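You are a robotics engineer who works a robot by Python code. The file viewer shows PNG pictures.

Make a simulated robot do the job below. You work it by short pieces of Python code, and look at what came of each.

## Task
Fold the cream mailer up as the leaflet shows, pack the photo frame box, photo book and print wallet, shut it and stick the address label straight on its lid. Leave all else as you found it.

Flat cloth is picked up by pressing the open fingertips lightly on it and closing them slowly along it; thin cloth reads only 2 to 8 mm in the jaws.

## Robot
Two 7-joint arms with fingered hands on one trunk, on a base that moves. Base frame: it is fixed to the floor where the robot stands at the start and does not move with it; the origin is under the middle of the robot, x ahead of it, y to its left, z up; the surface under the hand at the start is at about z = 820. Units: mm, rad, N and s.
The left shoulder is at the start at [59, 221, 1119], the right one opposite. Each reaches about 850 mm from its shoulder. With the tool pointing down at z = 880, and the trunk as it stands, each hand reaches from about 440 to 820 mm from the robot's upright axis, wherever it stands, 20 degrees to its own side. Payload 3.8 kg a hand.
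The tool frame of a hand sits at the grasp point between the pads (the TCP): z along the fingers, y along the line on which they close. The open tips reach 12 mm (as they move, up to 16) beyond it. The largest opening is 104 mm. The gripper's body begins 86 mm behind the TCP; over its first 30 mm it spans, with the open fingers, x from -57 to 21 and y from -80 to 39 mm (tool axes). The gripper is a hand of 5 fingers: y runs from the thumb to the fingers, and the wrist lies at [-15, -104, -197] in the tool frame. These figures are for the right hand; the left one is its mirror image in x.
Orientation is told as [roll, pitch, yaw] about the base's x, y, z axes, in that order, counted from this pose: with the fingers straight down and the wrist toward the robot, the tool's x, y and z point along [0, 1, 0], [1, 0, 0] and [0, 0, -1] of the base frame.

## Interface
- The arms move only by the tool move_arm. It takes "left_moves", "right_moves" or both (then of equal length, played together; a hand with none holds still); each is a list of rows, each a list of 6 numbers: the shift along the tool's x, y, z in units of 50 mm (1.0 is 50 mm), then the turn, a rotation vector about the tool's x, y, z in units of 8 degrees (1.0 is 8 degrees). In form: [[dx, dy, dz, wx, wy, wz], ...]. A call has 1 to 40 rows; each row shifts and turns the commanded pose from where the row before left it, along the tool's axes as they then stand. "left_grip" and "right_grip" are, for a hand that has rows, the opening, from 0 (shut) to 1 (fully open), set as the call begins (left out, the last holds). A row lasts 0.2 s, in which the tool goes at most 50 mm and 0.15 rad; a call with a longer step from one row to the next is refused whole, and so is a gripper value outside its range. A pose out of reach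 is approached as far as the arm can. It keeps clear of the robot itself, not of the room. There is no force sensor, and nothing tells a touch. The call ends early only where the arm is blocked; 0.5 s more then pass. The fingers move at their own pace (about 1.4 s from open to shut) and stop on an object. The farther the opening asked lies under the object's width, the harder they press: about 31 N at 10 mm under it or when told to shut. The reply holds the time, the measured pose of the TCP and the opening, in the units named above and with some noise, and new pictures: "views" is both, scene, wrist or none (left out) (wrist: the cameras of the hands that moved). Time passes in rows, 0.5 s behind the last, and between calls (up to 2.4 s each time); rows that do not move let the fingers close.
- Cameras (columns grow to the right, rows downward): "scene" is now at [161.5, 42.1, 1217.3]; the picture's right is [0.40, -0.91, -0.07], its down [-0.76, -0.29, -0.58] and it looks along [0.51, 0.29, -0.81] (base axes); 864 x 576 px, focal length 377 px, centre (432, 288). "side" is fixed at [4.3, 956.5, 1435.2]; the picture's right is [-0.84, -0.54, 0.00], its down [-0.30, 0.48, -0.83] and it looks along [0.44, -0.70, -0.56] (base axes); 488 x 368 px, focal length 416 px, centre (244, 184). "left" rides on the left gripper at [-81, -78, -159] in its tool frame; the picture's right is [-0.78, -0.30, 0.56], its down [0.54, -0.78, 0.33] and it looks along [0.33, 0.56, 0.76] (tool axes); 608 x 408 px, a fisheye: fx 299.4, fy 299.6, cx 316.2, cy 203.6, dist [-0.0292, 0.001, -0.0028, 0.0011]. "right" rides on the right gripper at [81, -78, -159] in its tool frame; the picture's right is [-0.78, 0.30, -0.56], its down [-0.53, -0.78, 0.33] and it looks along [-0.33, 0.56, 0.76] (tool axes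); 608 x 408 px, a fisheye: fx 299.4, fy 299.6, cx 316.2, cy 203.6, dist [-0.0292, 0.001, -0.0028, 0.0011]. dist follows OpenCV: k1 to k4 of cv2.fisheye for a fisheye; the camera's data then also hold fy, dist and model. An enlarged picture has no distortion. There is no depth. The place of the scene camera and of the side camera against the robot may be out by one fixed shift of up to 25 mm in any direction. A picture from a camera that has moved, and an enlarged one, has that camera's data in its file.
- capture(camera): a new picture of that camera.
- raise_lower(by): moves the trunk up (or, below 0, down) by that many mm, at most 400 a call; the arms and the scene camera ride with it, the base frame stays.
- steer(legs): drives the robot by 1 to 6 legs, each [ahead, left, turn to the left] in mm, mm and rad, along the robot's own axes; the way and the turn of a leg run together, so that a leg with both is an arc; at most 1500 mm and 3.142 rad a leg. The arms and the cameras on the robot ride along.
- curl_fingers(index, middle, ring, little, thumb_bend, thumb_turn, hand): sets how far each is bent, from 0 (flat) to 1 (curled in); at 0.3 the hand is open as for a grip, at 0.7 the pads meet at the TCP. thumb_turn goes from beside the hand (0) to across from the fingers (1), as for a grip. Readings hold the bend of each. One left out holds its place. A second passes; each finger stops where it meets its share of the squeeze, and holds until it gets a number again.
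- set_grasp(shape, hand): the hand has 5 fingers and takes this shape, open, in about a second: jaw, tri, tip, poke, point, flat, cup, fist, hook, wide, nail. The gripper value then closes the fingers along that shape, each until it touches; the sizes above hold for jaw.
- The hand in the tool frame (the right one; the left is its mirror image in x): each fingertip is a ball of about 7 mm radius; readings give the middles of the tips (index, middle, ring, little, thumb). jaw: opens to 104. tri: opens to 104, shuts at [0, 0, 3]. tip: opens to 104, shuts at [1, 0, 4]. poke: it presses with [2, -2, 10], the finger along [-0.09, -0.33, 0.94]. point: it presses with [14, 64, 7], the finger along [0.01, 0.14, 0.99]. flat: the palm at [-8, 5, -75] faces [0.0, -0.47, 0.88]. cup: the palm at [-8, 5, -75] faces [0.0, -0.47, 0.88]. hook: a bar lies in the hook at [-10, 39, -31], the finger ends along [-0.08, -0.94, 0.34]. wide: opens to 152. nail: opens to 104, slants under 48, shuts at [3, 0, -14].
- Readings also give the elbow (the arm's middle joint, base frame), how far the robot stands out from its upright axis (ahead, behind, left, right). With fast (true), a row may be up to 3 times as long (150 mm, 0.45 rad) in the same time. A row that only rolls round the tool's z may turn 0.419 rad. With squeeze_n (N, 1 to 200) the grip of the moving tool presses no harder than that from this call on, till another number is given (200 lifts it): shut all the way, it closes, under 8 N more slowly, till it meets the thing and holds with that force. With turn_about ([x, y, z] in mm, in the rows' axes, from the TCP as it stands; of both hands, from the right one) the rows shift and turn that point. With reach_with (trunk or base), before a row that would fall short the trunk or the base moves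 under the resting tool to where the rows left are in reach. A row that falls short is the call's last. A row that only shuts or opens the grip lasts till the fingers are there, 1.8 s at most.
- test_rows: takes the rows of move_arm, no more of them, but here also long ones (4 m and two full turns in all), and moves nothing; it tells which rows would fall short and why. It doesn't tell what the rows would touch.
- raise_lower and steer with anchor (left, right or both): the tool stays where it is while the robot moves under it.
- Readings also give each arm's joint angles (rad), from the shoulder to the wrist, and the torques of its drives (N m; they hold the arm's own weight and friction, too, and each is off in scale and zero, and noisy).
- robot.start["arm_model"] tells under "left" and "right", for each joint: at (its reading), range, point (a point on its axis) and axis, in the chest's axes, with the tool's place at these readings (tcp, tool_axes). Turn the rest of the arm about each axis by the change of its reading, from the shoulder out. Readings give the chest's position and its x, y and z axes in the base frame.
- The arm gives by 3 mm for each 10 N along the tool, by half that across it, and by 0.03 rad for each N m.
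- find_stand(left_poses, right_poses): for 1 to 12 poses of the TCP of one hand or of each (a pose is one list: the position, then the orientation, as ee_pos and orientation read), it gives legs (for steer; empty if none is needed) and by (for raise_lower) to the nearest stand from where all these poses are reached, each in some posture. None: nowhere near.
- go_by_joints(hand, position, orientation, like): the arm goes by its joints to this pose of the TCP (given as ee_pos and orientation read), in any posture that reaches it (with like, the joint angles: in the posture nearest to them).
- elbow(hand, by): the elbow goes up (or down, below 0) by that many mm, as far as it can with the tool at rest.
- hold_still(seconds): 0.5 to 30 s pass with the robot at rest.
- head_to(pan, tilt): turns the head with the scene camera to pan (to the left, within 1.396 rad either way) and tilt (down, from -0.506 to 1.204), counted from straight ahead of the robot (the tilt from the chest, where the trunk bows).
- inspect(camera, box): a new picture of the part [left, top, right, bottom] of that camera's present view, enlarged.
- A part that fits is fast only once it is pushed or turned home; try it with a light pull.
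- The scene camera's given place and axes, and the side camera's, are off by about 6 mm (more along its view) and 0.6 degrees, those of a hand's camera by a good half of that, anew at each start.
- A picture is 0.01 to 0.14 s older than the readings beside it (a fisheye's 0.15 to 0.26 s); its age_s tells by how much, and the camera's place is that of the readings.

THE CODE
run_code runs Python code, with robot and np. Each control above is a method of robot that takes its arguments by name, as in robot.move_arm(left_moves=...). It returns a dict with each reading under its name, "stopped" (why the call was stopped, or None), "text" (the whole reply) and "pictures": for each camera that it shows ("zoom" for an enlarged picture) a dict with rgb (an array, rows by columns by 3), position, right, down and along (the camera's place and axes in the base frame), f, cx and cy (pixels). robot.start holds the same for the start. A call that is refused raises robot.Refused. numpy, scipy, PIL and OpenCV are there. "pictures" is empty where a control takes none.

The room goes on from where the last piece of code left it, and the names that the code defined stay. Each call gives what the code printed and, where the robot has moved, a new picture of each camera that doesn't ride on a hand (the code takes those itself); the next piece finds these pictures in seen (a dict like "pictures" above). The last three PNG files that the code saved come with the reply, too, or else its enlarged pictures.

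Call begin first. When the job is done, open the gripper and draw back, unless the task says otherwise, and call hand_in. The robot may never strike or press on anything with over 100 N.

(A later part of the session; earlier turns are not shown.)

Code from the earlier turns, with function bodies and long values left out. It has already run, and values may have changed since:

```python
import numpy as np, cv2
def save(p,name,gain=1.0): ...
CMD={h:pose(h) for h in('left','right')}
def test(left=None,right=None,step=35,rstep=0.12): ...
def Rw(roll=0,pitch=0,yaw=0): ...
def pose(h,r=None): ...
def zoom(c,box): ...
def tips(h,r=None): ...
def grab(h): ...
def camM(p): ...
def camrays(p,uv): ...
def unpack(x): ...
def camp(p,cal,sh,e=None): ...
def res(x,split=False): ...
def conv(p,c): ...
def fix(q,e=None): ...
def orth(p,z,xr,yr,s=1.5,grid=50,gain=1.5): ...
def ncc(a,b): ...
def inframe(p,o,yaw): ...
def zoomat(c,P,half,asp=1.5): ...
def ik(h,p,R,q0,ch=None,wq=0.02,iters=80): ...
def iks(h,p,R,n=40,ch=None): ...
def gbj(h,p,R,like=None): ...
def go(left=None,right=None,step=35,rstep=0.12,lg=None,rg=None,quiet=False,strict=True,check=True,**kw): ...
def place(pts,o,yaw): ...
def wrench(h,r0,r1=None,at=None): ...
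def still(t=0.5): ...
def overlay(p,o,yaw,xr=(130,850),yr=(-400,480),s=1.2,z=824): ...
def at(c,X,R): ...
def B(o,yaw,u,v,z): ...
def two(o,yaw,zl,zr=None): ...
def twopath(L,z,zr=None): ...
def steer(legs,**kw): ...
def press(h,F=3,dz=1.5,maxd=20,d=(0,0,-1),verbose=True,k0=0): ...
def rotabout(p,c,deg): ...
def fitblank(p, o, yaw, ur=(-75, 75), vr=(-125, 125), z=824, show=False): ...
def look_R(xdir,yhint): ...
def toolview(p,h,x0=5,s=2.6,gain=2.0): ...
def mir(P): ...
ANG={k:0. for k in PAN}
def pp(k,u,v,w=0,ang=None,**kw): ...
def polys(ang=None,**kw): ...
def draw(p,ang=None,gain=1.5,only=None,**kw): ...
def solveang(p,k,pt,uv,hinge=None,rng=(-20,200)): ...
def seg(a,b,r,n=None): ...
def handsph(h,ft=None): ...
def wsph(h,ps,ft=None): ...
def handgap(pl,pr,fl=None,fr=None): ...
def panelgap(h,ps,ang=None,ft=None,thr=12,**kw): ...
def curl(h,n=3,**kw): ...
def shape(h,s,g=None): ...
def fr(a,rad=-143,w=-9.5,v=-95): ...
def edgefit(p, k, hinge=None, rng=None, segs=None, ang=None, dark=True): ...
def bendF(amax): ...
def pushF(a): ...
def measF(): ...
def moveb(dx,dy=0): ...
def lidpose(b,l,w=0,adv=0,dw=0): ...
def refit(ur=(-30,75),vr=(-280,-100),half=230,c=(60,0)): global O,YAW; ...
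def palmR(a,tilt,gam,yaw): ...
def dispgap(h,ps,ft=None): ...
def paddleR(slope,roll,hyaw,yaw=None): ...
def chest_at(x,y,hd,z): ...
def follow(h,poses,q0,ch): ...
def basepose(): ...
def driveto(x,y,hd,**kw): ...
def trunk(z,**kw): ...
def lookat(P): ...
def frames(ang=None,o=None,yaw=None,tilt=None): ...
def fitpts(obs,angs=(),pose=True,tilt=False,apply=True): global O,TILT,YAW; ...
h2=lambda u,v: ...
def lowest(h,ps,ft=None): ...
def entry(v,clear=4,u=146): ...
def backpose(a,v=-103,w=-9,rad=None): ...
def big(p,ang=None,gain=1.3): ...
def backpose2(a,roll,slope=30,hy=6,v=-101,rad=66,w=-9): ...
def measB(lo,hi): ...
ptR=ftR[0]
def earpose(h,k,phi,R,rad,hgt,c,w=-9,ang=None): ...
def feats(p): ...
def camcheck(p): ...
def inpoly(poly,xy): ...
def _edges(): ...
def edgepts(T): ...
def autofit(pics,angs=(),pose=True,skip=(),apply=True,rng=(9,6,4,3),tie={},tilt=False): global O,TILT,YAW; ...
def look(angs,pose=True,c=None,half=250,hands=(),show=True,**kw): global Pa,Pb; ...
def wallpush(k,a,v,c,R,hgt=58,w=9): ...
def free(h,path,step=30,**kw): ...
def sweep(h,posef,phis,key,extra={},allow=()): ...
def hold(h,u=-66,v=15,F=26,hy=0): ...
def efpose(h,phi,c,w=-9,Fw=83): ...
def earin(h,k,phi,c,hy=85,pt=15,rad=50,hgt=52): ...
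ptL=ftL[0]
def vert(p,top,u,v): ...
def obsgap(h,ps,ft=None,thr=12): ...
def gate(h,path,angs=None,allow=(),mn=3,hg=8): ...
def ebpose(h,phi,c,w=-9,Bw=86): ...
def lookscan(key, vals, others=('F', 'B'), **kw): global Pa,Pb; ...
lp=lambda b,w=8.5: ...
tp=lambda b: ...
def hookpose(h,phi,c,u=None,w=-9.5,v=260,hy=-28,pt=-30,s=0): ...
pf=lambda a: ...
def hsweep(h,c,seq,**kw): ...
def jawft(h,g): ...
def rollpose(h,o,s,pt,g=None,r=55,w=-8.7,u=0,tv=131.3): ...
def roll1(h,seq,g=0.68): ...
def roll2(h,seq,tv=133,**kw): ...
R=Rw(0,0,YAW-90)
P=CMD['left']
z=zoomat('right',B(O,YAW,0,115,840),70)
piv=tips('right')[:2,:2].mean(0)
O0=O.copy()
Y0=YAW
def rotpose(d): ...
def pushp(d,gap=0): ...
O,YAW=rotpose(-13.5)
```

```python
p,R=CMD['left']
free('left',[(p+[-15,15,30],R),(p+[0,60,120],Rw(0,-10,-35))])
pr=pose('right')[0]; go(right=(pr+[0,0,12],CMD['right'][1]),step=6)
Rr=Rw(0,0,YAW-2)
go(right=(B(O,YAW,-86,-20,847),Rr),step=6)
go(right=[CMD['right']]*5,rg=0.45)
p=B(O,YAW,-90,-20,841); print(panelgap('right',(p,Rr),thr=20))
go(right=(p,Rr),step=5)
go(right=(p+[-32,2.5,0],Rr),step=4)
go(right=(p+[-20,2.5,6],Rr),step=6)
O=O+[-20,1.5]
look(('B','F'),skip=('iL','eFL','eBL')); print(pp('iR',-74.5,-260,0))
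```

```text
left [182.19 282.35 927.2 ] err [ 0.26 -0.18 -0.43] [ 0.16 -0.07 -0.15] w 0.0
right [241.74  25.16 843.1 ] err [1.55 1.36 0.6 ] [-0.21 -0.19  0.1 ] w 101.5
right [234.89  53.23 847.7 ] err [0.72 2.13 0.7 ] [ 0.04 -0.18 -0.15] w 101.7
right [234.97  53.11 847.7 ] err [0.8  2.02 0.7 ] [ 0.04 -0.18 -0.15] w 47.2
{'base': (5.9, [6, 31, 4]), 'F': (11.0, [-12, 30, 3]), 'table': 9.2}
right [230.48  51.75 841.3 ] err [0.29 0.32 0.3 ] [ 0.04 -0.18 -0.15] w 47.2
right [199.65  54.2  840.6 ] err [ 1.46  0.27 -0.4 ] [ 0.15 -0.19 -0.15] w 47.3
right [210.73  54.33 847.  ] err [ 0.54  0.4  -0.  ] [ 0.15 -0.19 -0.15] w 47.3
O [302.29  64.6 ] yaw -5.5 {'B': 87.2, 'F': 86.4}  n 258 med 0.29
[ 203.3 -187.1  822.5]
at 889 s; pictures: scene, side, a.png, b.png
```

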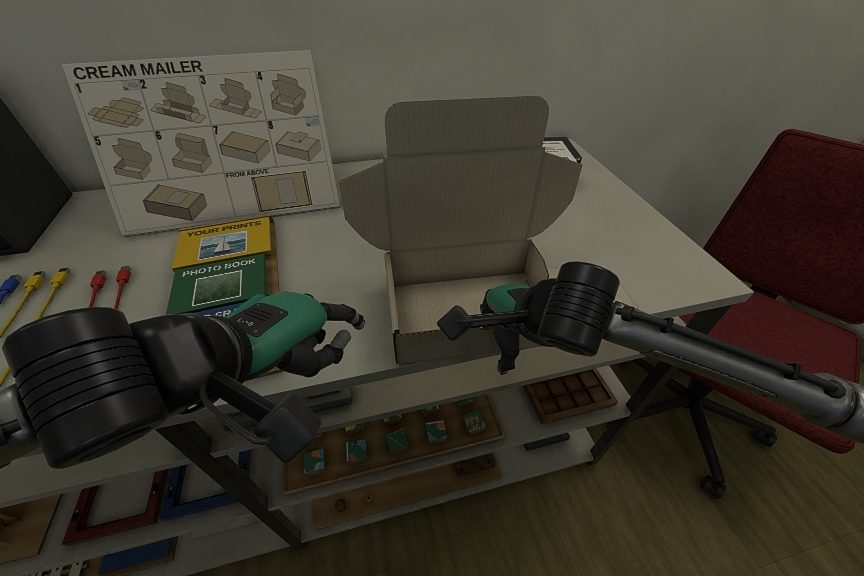

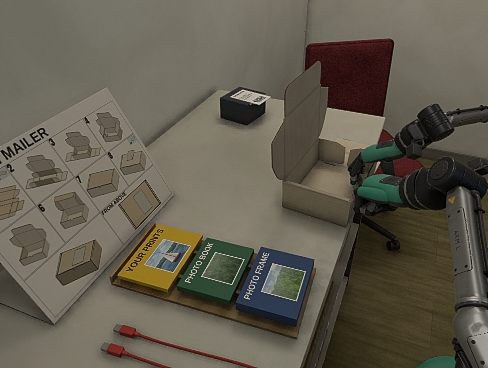

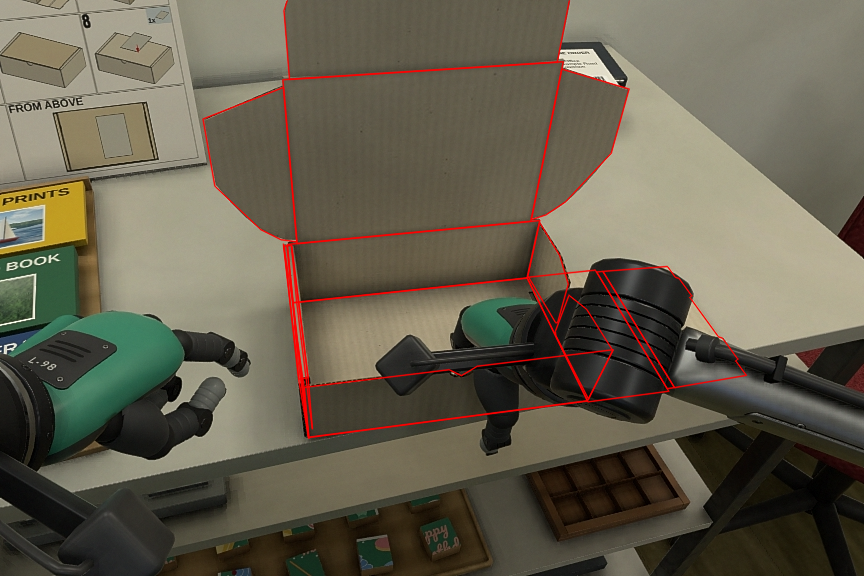

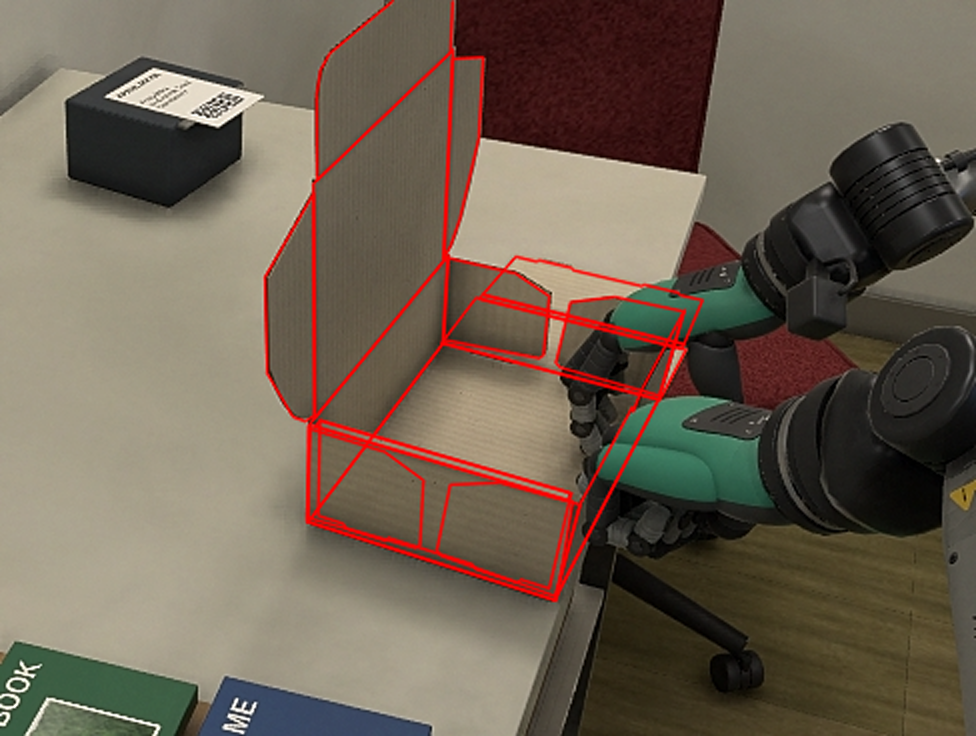

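```python
Rr=Rw(0,0,YAW)
go(right=(B(O,YAW,-80,-20,850),Rr),step=8)
free('right',[(B(O,YAW,-80,-20,940),Rr),(B(O,YAW,-70,-20,945),Rw(0,0,20))])
z=zoomat('right',B(O,YAW,0,115,830),90); save(z,'c.png',1.8)
p,R=CMD['left']; free('left',[(p+[10,0,25],R)])
driveto(-245,-128,7.5)
lookat(B(O,YAW,0,-60,870))
look(('B','F','eFR','eBR'),skip=('iL','eFL','eBL'))
print(pose('left')[0],pose('right')[0])
```

```text
right [221.88  51.91 851.3 ] err [ 1.13 -0.42  1.3 ] [-0.17  0.02 -0.19] w 47.3
right [230.61  51.33 945.2 ] err [-0.09 -0.05  0.2 ] [ 0.03  0.25 -0.29] w 47.3
left [190.84 281.88 952.5 ] err [-1.09 -0.65 -0.13] [ 0.06 -0.01 -0.17] w 0.0
base [-248.31 -135.54] 7.391155557187618 None
O [301.78  64.13] yaw -5.6 {'B': 87.0, 'F': 86.3, 'eFR': 94.8, 'eBR': 87.7}  n 404 med 0.35
[154.27  -1.52 952.3 ] [ 252.36 -213.27  944.8 ]
at 898 s; pictures: scene, side, c.png, a.png, b.png
```

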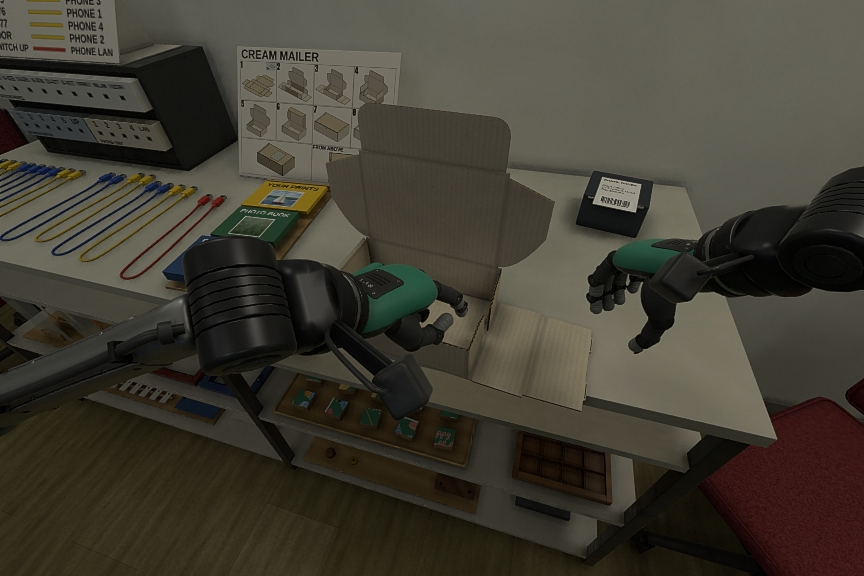

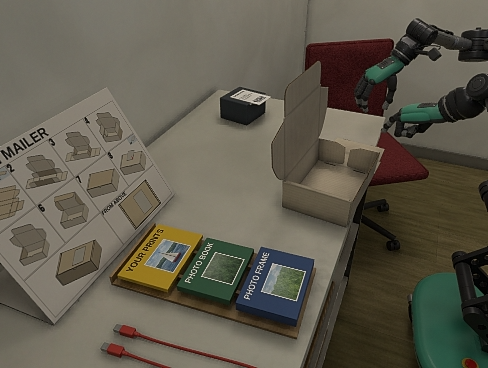

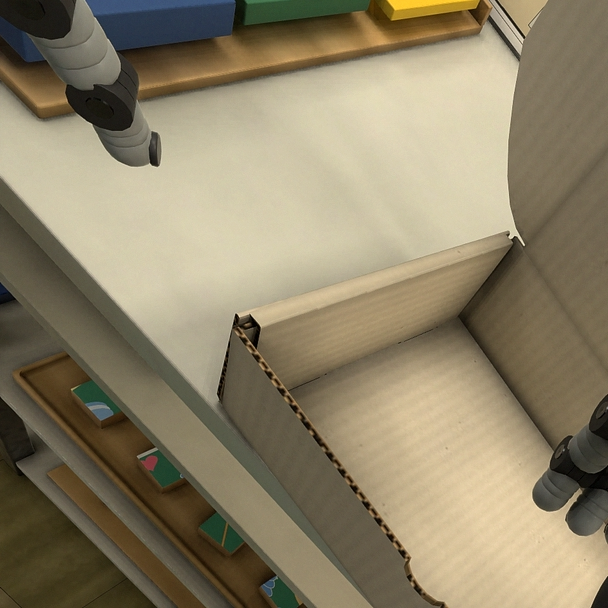

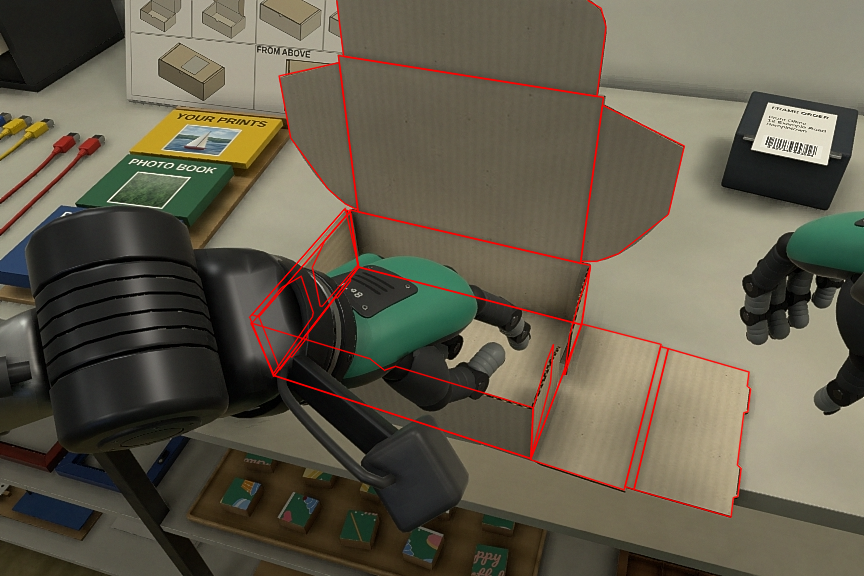

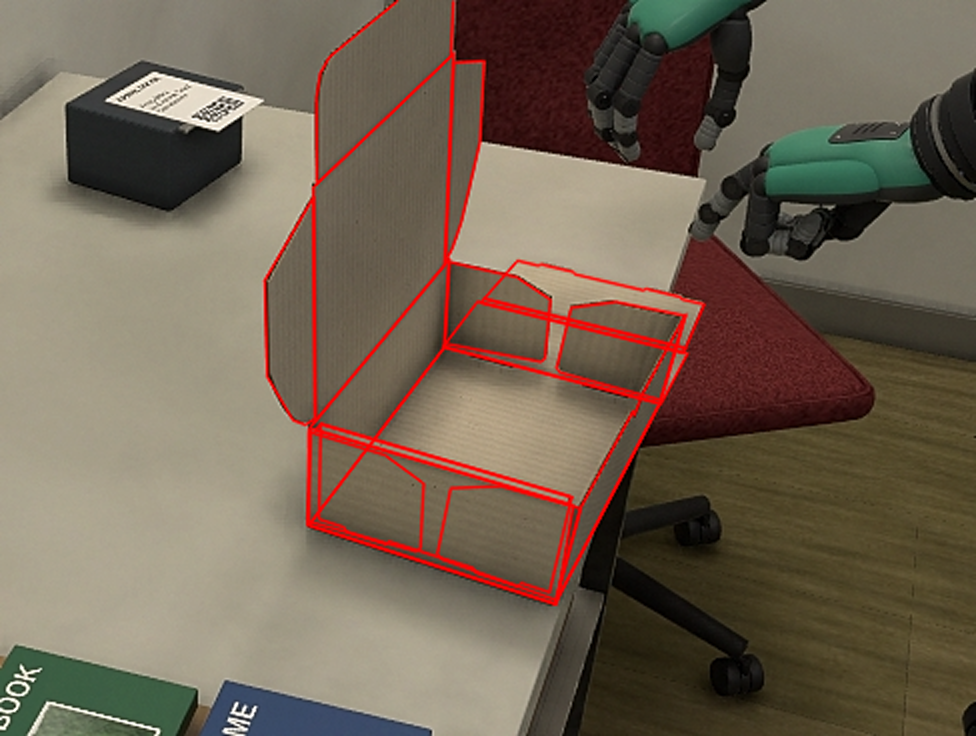

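```python
shape('left','jaw',1.0)
Rl=Rw(0,0,YAW)
free('left',[(B(O,YAW,-75,35,945),Rl),(B(O,YAW,-75,35,840),Rl)],step=20)
press('left',22,dz=2.5,maxd=22,verbose=False); print(tips('left')[:3])
shape('right','point')
P=earin('right','eFR',112,ptR); print(panelgap('right',P,thr=15),handgap(pose('left'),P), panelgap('right',earin('right','eFR',88,ptR),{'eFR':88},thr=15))
free('right',[(P[0]+[0,0,70],P[1]),P],step=15)
go(right=[earin('right','eFR',a,ptR) for a in(100,93,88)],step=3)
go(right=[P,(P[0]+[0,0,70],P[1])],step=12)
free('right',[(np.array([250,-190,950.]),Rw(0,-20,YAW+40))])
ANG['eFR']=90
look(('B','F','eFR','eBR'),skip=('iL','eFL','eBL'))
```

```text
left jaw [0.31, 0.3, 0.3, 0.3, 0.33, 0.97] [[-6.2, 56.5, 2.9], [10.8, 59.6, 4.5], [27.7, 60.9, 0.2], [43.1, 57.3, -19.2], [-2.0, -59.6, 1.9]]
left [229.77 105.55 839.7 ] err [-0.81 -0.78 -0.3 ] [-0.01 -0.06 -0.27] w 97.8
[[287.56  91.93 831.39]
 [291.22 108.15 830.05]
 [295.33 125.19 834.43]]
right point [0.29, 1.0, 1.0, 1.0, 0.98, 0.87] [[14.7, 62.7, -0.2], [-10.2, -7.0, -57.5], [-25.4, -8.6, -61.8], [-36.4, -10.3, -66.7], [18.0, 31.9, -26.4]]
{'eFR': (7.0, [18, 32, -26])} 91.8880569453328 {'eFR': (-0.9, [15, 63, 0])}
right [253.49 -89.07 894.1 ] err [-2.1  -0.57  0.03] [-0.14 -0.09 -0.09] w 95.9
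right [ 259.66 -108.09  894.3 ] err [-1.23  0.85 -0.24] [-0.03 -0.11 -0.09] w 0.2
right [253.49 -87.85 962.8 ] err [-2.1   0.64 -1.27] [-0.03 -0.11 -0.09] w 0.2
right [ 247.84 -191.09  950.6 ] err [-2.16 -1.09  0.6 ] [-0.15 -0.17  0.05] w 0.2
O [301.85  64.23] yaw -5.8 {'B': 87.0, 'F': 86.1, 'eFR': 93.0, 'eBR': 87.6}  n 360 med 0.39
at 923 s; pictures: scene, side, a.png, b.png
```

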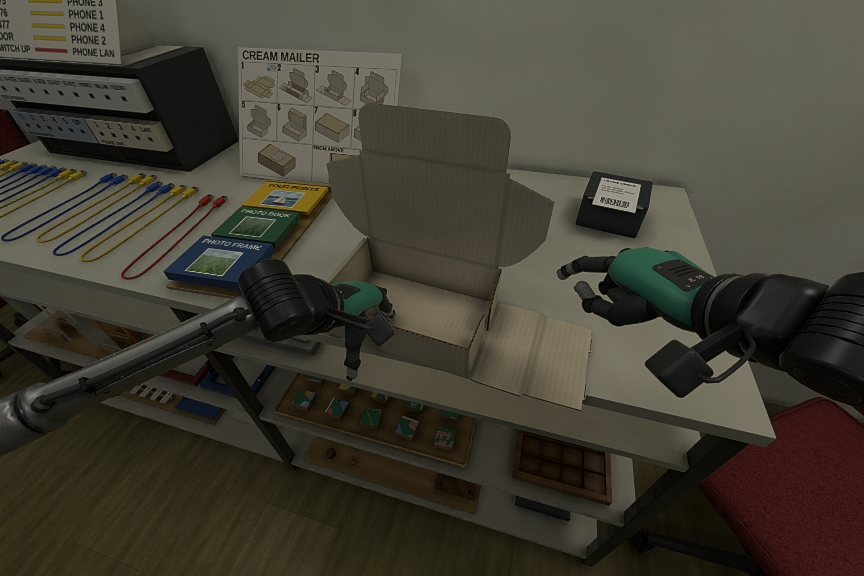

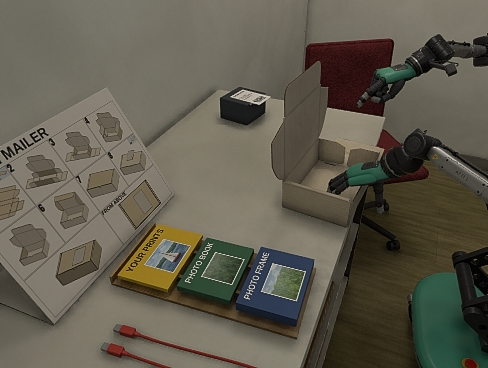

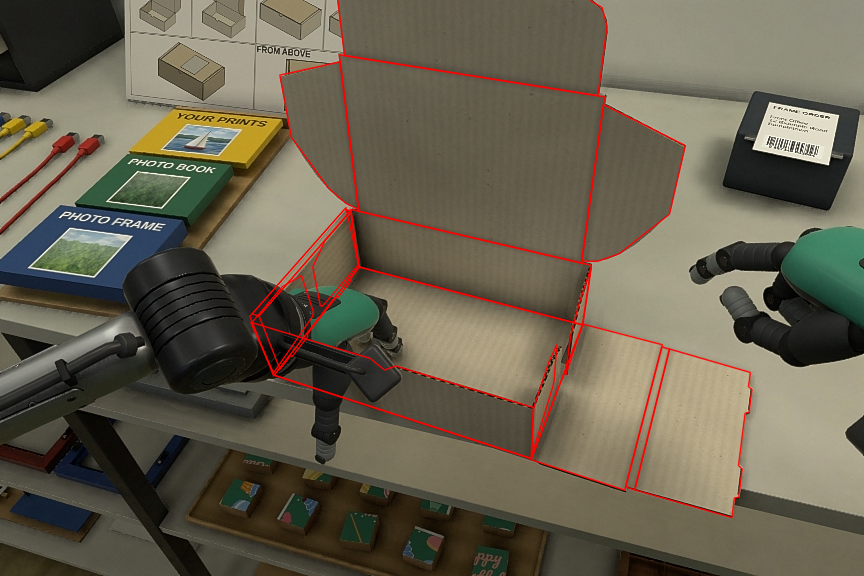

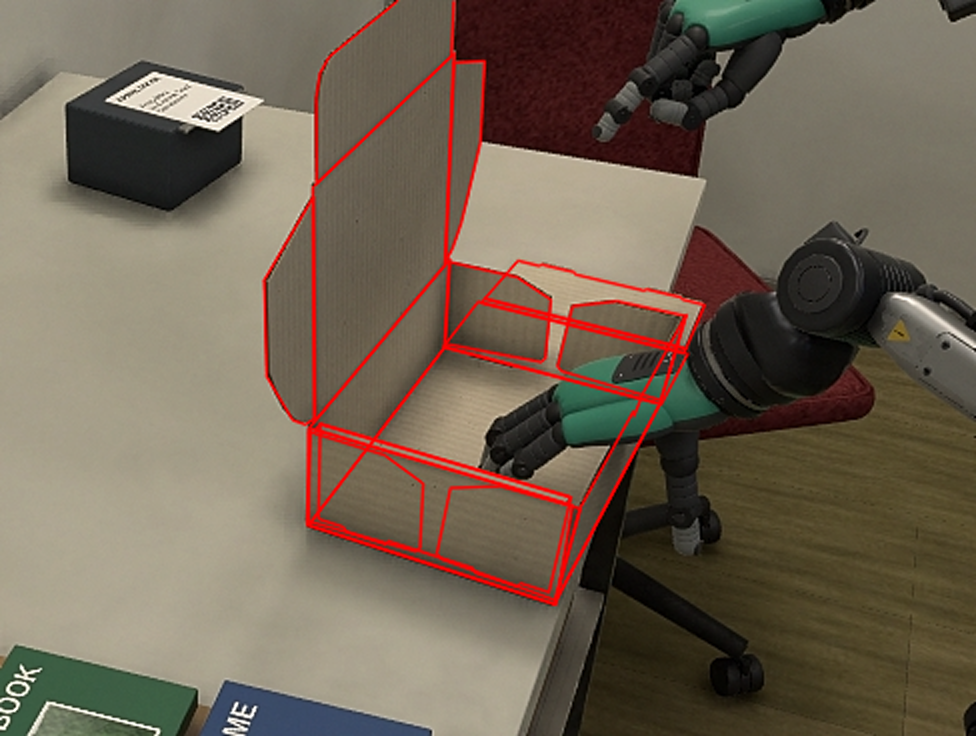

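```python
shape('right','nail',0.45)
ft=curl('right',index=0.08,middle=0.08,ring=0.08,little=0.08); thR2=ft[4]
P0=hookpose('right',0,thR2,w=-14); Pout=(P0[0]+[-35,-5,0],P0[1]); print(P0[0]+P0[1]@thR2)
print(test(right=[(Pout[0]+[10,0,90],P0[1]),Pout,P0]+[hookpose('right',a,thR2) for a in(0,10,30,50,70,88)]+[hookpose('right',88,thR2,s=36,hy=-40)]))
free('right',[(Pout[0]+[10,0,90],P0[1]),(Pout[0]+[0,0,40],P0[1]),Pout])
free('right',[P0],step=8,mn=1)
print(tips('right')[4])
z=zoomat('right',tips('right')[4],60); save(draw(z),'b.png')
```

```text
right nail [0.6, 0.93, 0.95, 0.96, 0.39, 1.0] [[0.4, 30.9, -14.4], [-8.0, -3.3, -47.3], [-25.1, -6.8, -55.5], [-35.6, -8.2, -62.7], [1.0, -31.1, -13.8]]
right [0.07, 0.13, 0.18, 0.25, 0.39, 1.0] [[9.2, 86.8, -15.4], [-10.9, 88.0, -5.7], [-29.9, 76.9, -10.1], [-47.5, 62.9, -25.2], [1.0, -31.1, -13.8]]
[ 212.07 -188.03  808.5 ]
every row is in reach
right fingertips at the last pose, as now bent (base frame): [[300.0, 90.0, 1017.0], [318.0, 79.0, 1010.0], [323.0, 57.0, 1008.0], [321.0, 30.0, 1013.0], [233.0, 13.0, 957.0]]
right [ 207.89 -179.15  812.9 ] err [-0.88  2.    0.8 ] [-0.04 -0.16  0.11] w 104.3
right [ 243.33 -176.61  811.9 ] err [-0.44 -0.46 -0.2 ] [-0.04 -0.16  0.11] w 104.3
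[ 211.67 -188.55  808.22]
at 935 s; pictures: scene, side, b.png
```

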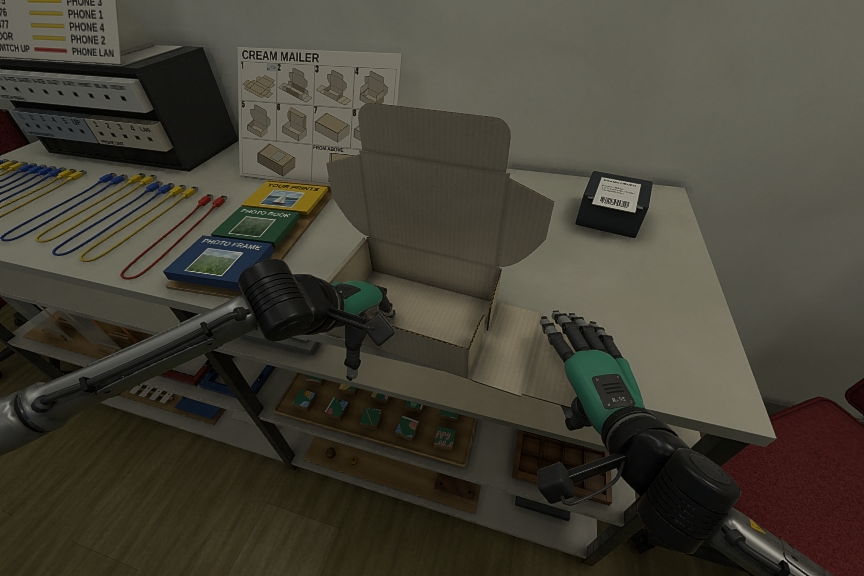

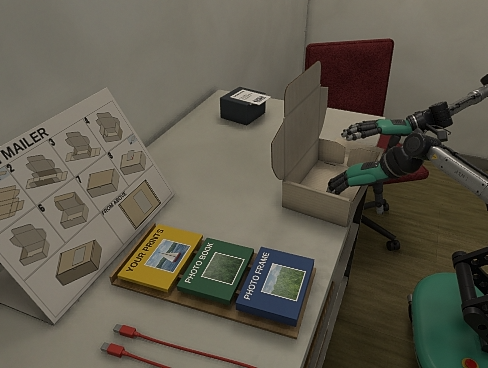

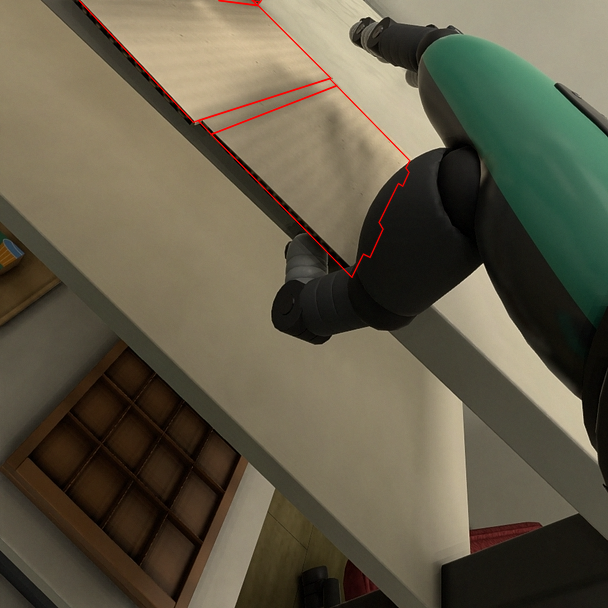

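```python
curl('right',index=0.08,middle=0.08,ring=0.08,little=0.08)
hsweep('right',thR2,[(0,0),(3,2),(7,4),(12,7),(20,11),(30,14),(45,14),(60,15)],v=256)
SK=('iL','eFL','eBL')
look(('oR','iR'),tie={'sR':'iR'},skip=SK)
```

```text
right [0.07, 0.08, 0.08, 0.09, 0.38, 1.0] [[9.2, 86.8, -15.4], [-10.9, 96.3, -9.9], [-31.5, 88.8, -14.6], [-50.4, 72.6, -31.4], [1.0, -31.1, -13.8]]
O [302.55  63.48] yaw -5.5 {'oR': 57.5, 'iR': 6.5, 'sR': 6.5}  n 305 med 0.27
at 942 s; pictures: scene, side, a.png, b.png
```

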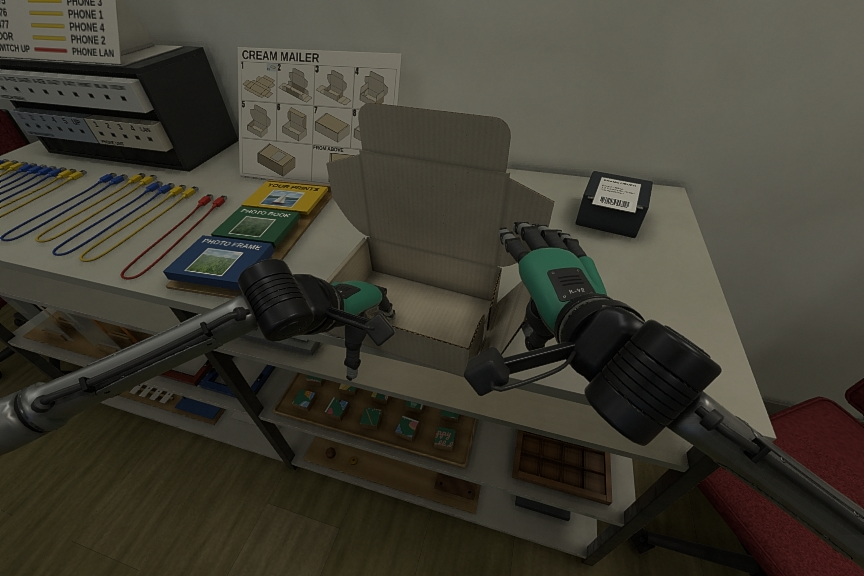

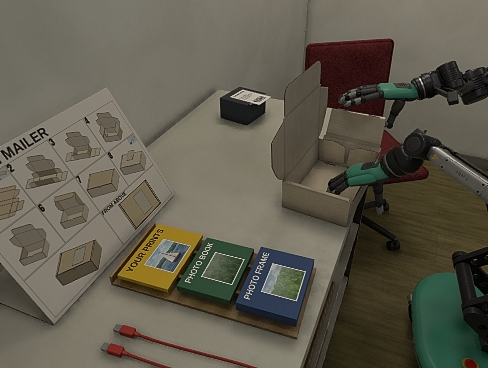

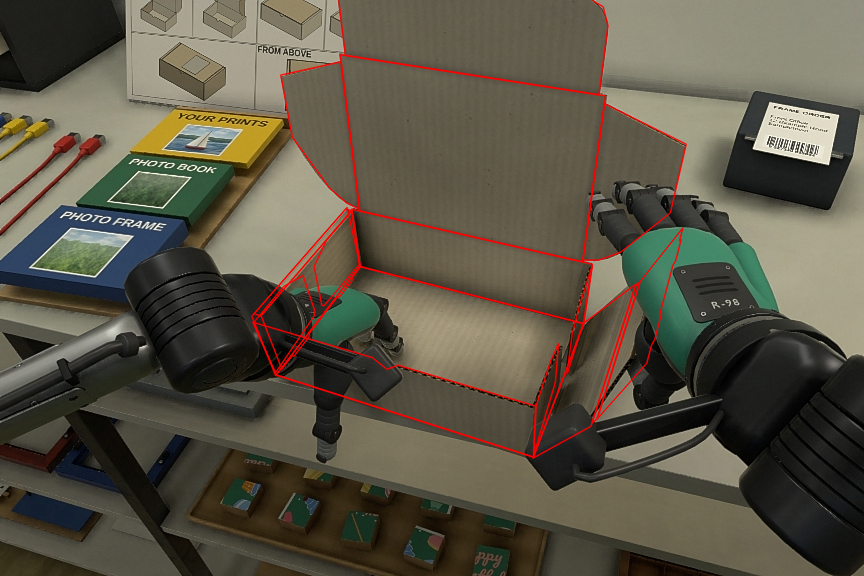

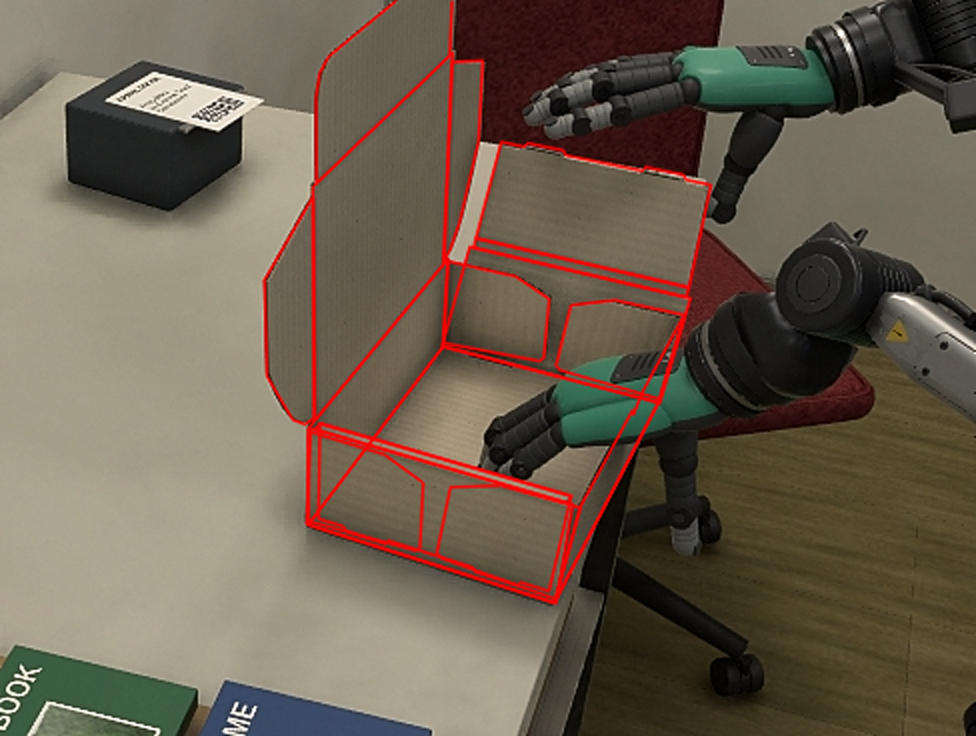

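```python
hsweep('right',thR2,[(70,15),(80,16),(88,20)],v=256)
hsweep('right',thR2,[(89,26),(90,36)],v=256,hy=-40)
look(('oR','iR'),tie={'sR':'iR'},skip=SK,show=False)
hsweep('right',thR2,[(88,22),(80,16),(70,12),(58,10),(48,8)],v=256,hy=-35)
p,R=CMD['right']; go(right=[(p+[-15,-25,-5],R),(p+[0,-70,10],Rw(0,-30,YAW+50))],step=12)
ANG.update(oR=60,sR=4,iR=4)
free('right',[(np.array([262,-232,950.]),Rw(0,-30,YAW+65))])
shape('right','jaw',0.68)
look(('oR','iR','B','F'),tie={'sR':'iR'},skip=SK)
P,g,an=rollpose('right',60,8,-58,g=0.68,w=-22)
S1=[(61,8,-58),(70,12,-52),(80,14,-46),(87.5,16,-42),(87.5,35,-38),(87.5,55,-32),(87.5,75,-26),(87.5,88,-20)]
S2=[(88,100,-14),(88,112,-8),(88,124,-3),(88,136,0),(88,148,0),(88,158,0),(88,166,0),(88,172,0)]
print(test(right=[P]+[rollpose('right',*q,g=0.68)[0] for q in S1]+[rollpose('right',*q,tv=133)[0] for q in S2]))
```

```text
O [302.71  63.22] yaw -5.5 {'oR': 89.4, 'iR': 19.2, 'sR': 19.2}  n 256 med 0.25
right [ 251.16 -198.96  938.2 ] err [-1.36 -1.69  2.22] [-0.24 -0.11 -0.13] w 103.9
right [ 261.48 -231.07  950.3 ] err [-0.52  0.93  0.3 ] [-0.16 -0.2  -0.17] w 103.9
right jaw [0.43, 0.43, 0.43, 0.43, 0.43, 0.99] [[5.8, 43.2, 4.6], [-11.3, 42.8, 4.1], [-27.4, 42.9, 0.1], [-42.9, 44.3, -12.4], [-0.5, -43.2, 3.4]]
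O [302.82  63.52] yaw -5.6 {'oR': 59.0, 'iR': 5.4, 'B': 87.1, 'F': 85.6, 'sR': 5.4}  n 402 med 0.36
every row is in reach
right fingertips at the last pose, as now bent (base frame): [[283.0, 42.0, 847.0], [300.0, 43.0, 847.0], [316.0, 44.0, 850.0], [332.0, 46.0, 863.0], [295.0, -44.0, 848.0]]
at 958 s; pictures: scene, side, a.png, b.png
```

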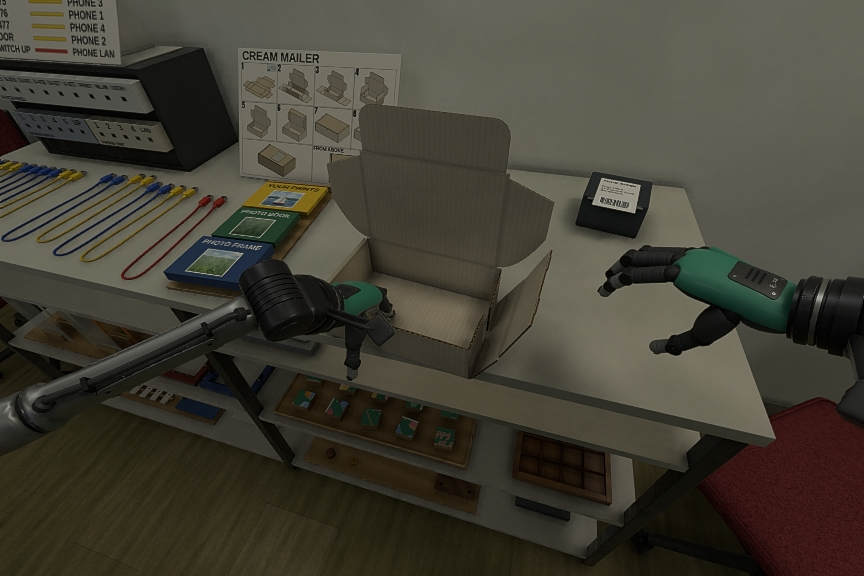

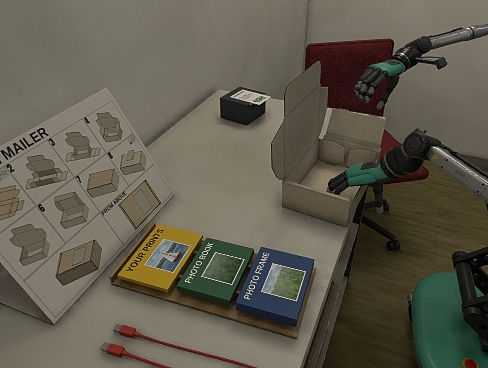

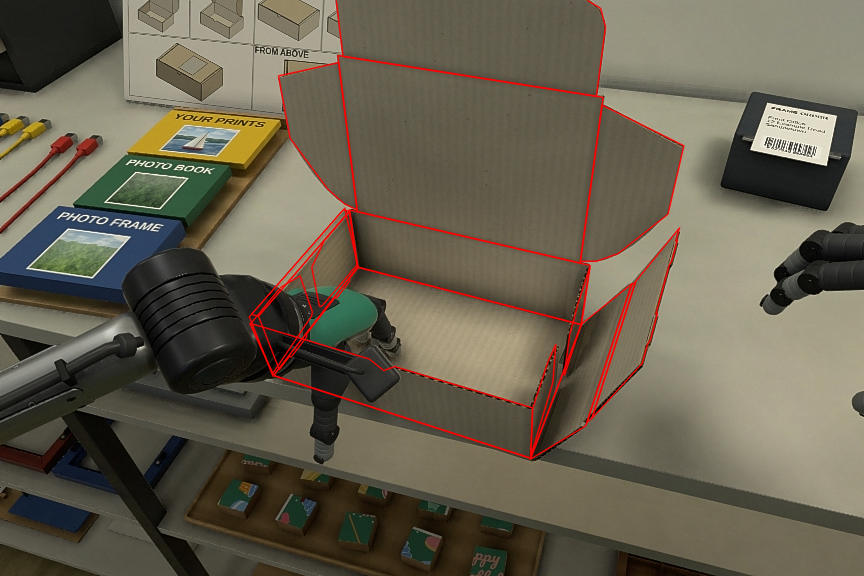

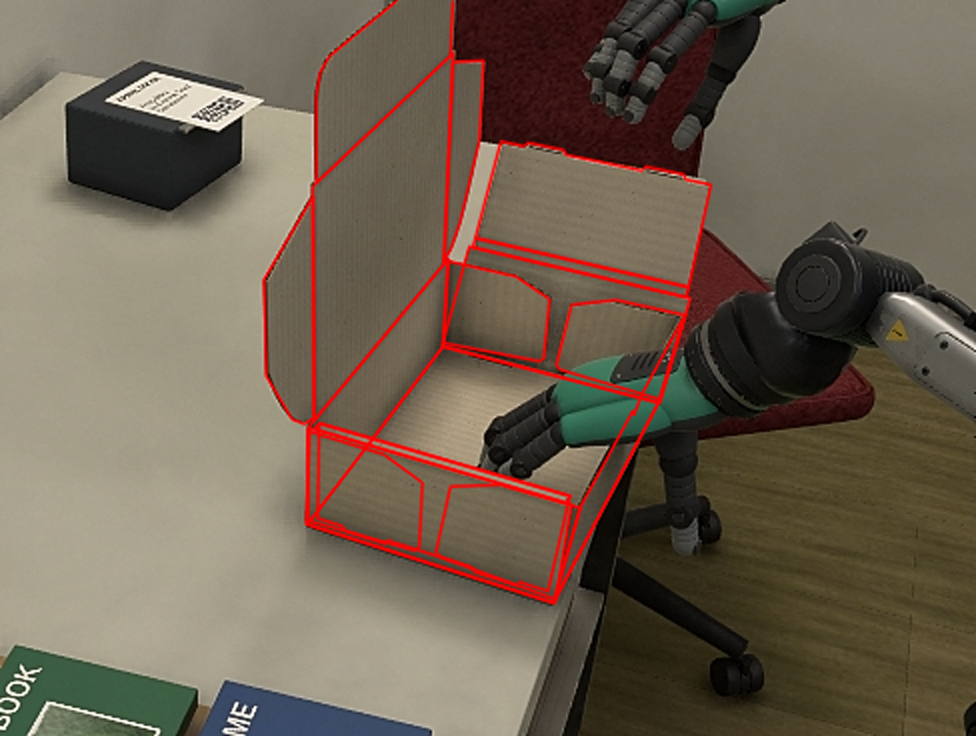

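```python
P,g,an=rollpose('right',59,10,-58,g=0.68,w=-22)
free('right',[(P[0]+[0,-35,25],P[1]),P])
roll1('right',[(60,10,-58)]+S1[1:])
look(('oR','iR'),tie={'sR':'iR'},skip=SK,show=False)
roll2('right',S2[:4])
look(('oR','iR','B','F'),tie={'sR':'iR'},skip=SK,show=True)
z=zoomat('left',B(O,YAW,0,-115,850),90); save(z,'c.png',1.6)
```

```text
right [ 278.16 -164.63  904.5 ] err [ 0.17 -0.84  1.59] [-0.01  0.06  0.13] w 71.3
F [-6.08 -5.24  1.39] 70.4 [0.38 0.05 2.12]
O [302.95  63.31] yaw -5.6 {'oR': 88.9, 'iR': 42.4, 'sR': 42.4}  n 290 med 0.31
(88, 100, -14) g 0.55 w 61.4 F [-0.64 -0.89 -0.24] err [-0.78 -0.75  1.07]
(88, 112, -8) g 0.53 w 56.5 F [-0.36  1.48 -0.37] err [-0.08 -0.57  0.9 ]
(88, 124, -3) g 0.5 w 45.3 F [-0.62 -4.21  2.05] err [ 0.38 -0.94  2.48]
(88, 136, 0) g 0.45 w 45.4 F [0.71 1.01 0.43] err [-1.57 -1.39  0.58]
O [303.07  63.3 ] yaw -5.6 {'oR': 89.6, 'iR': 68.4, 'B': 87.2, 'F': 87.0, 'sR': 68.4}  n 225 med 0.26
at 972 s; pictures: scene, side, a.png, b.png, c.png
```

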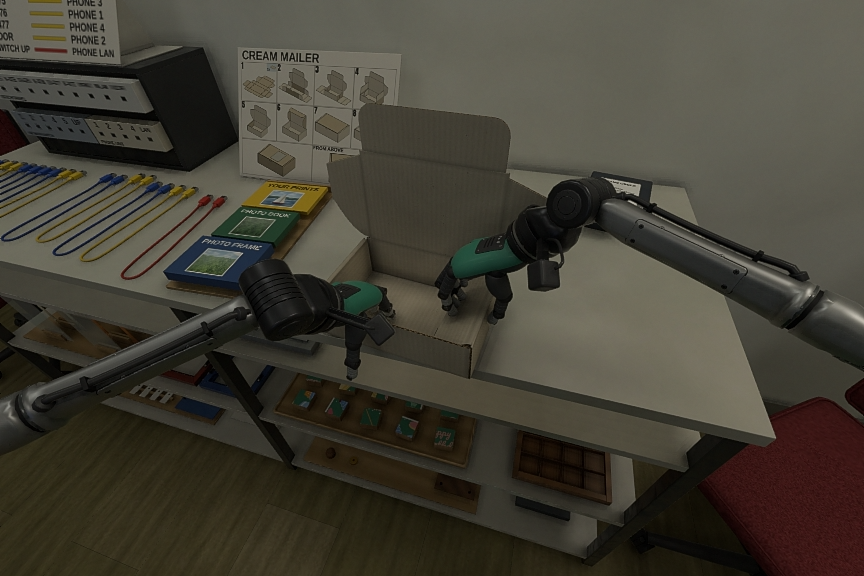

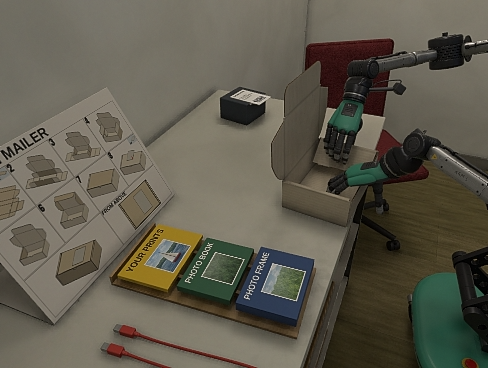

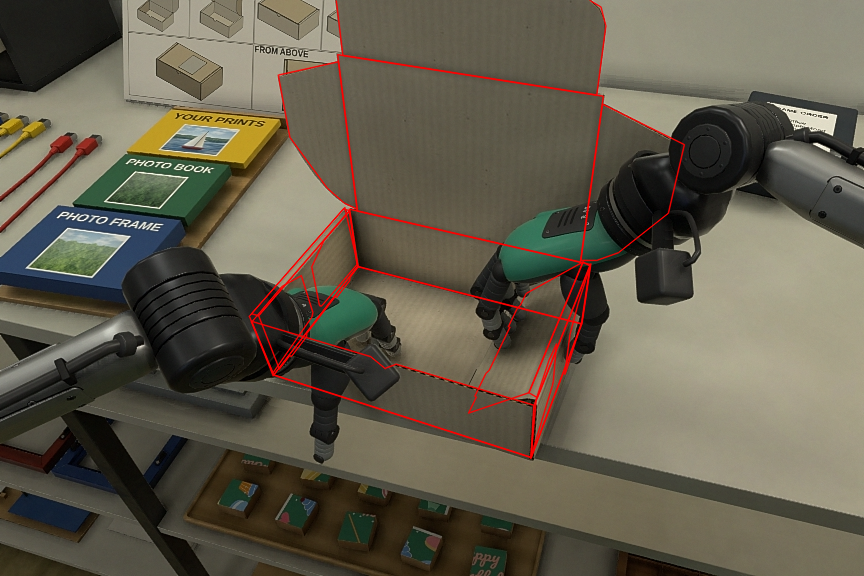

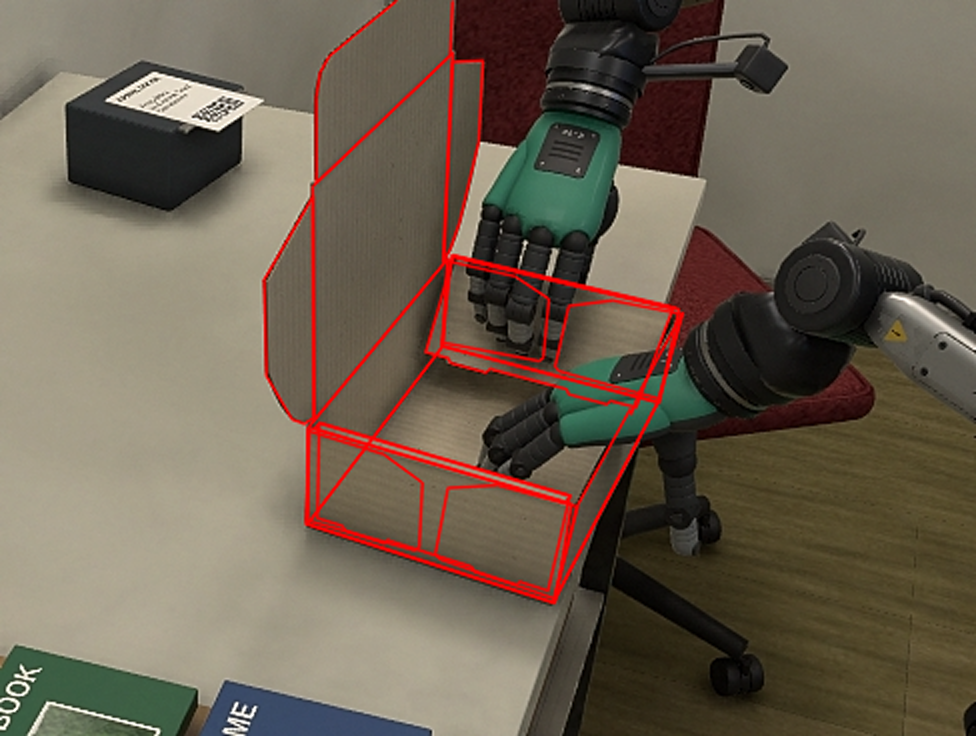

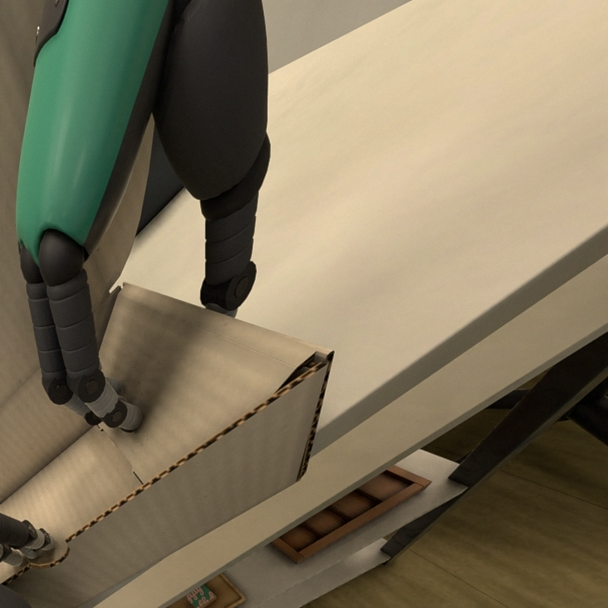

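```python
roll2('right',S2[4:],r=53)
R=Rw(0,0,YAW+90)
for g,v in((0.14,118),(0.08,119),(0.0,119.5)):
    P=(B(O,YAW,-2.5,-v,848),R); r0=still(); go(right=[P,P,P],rg=g,squeeze_n=200,quiet=True); r=still(0.8)
    print(g,r['right_width'],place(tips('right')[:,:2]-O,(0,0),-YAW)[:,1],tips('right')[:,2],wrench('right',r0))
P=CMD['right']; go(right=[P]*5,rg=0.45); r=still(0.8)
go(right=[(P[0]+[0,0,40],P[1]),(P[0]+[0,0,85],P[1]),(P[0]+[-10,-80,105],Rw(0,-15,YAW+80))],step=15)
ANG.update(oR=89,sR=90.5,iR=90.5)
SK=('iL','eFL','eBL','iR','eFR','eBR')
look(('oR','B','F'),skip=SK)
z=zoomat('side',B(O,YAW,0,-115,850),70); save(z,'c.png',1.6)
```

```text
(88, 148, 0) g 0.36 w 38.9 F [-0.97  1.16 -1.26] err [-0.86 -0.95  2.15]
(88, 158, 0) g 0.3 w 29.5 F [-0.19 -3.78  2.38] err [ 0.02 -0.5   2.51]
(88, 166, 0) g 0.23 w 25.1 F [-0.3  -3.07  1.67] err [-0.14 -1.27  2.48]
(88, 172, 0) g 0.18 w 22.3 F [0.08 0.74 0.94] err [0.55 0.29 4.18]
0.14 21.4 [ -99.04  -99.07  -98.24 -100.34 -131.33] [852.8  853.15 856.71 869.13 854.2 ] [-0.05  1.34  4.89]
0.08 17.4 [-102.17 -101.46 -102.09 -103.   -130.87] [851.04 852.56 856.25 867.12 851.93] [ 0.55  0.49 -0.45]
0.0 16.3 [-106.13 -106.32 -106.32 -104.7  -129.94] [851.   852.24 855.17 866.11 852.6 ] [ 0.96 -0.49 -1.51]
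right [288.21 -54.65 849.3 ] err [-0.78  0.74  1.3 ] [0.12 0.05 0.08] w 45.5
right [ 277.42 -134.07  954.2 ] err [-1.58  1.32  1.2 ] [ 0.13  0.19 -0.06] w 45.5
O [303.12  63.51] yaw -5.6 {'oR': 88.8, 'B': 87.2, 'F': 87.0}  n 227 med 0.31
at 991 s; pictures: scene, side, a.png, b.png, c.png
```

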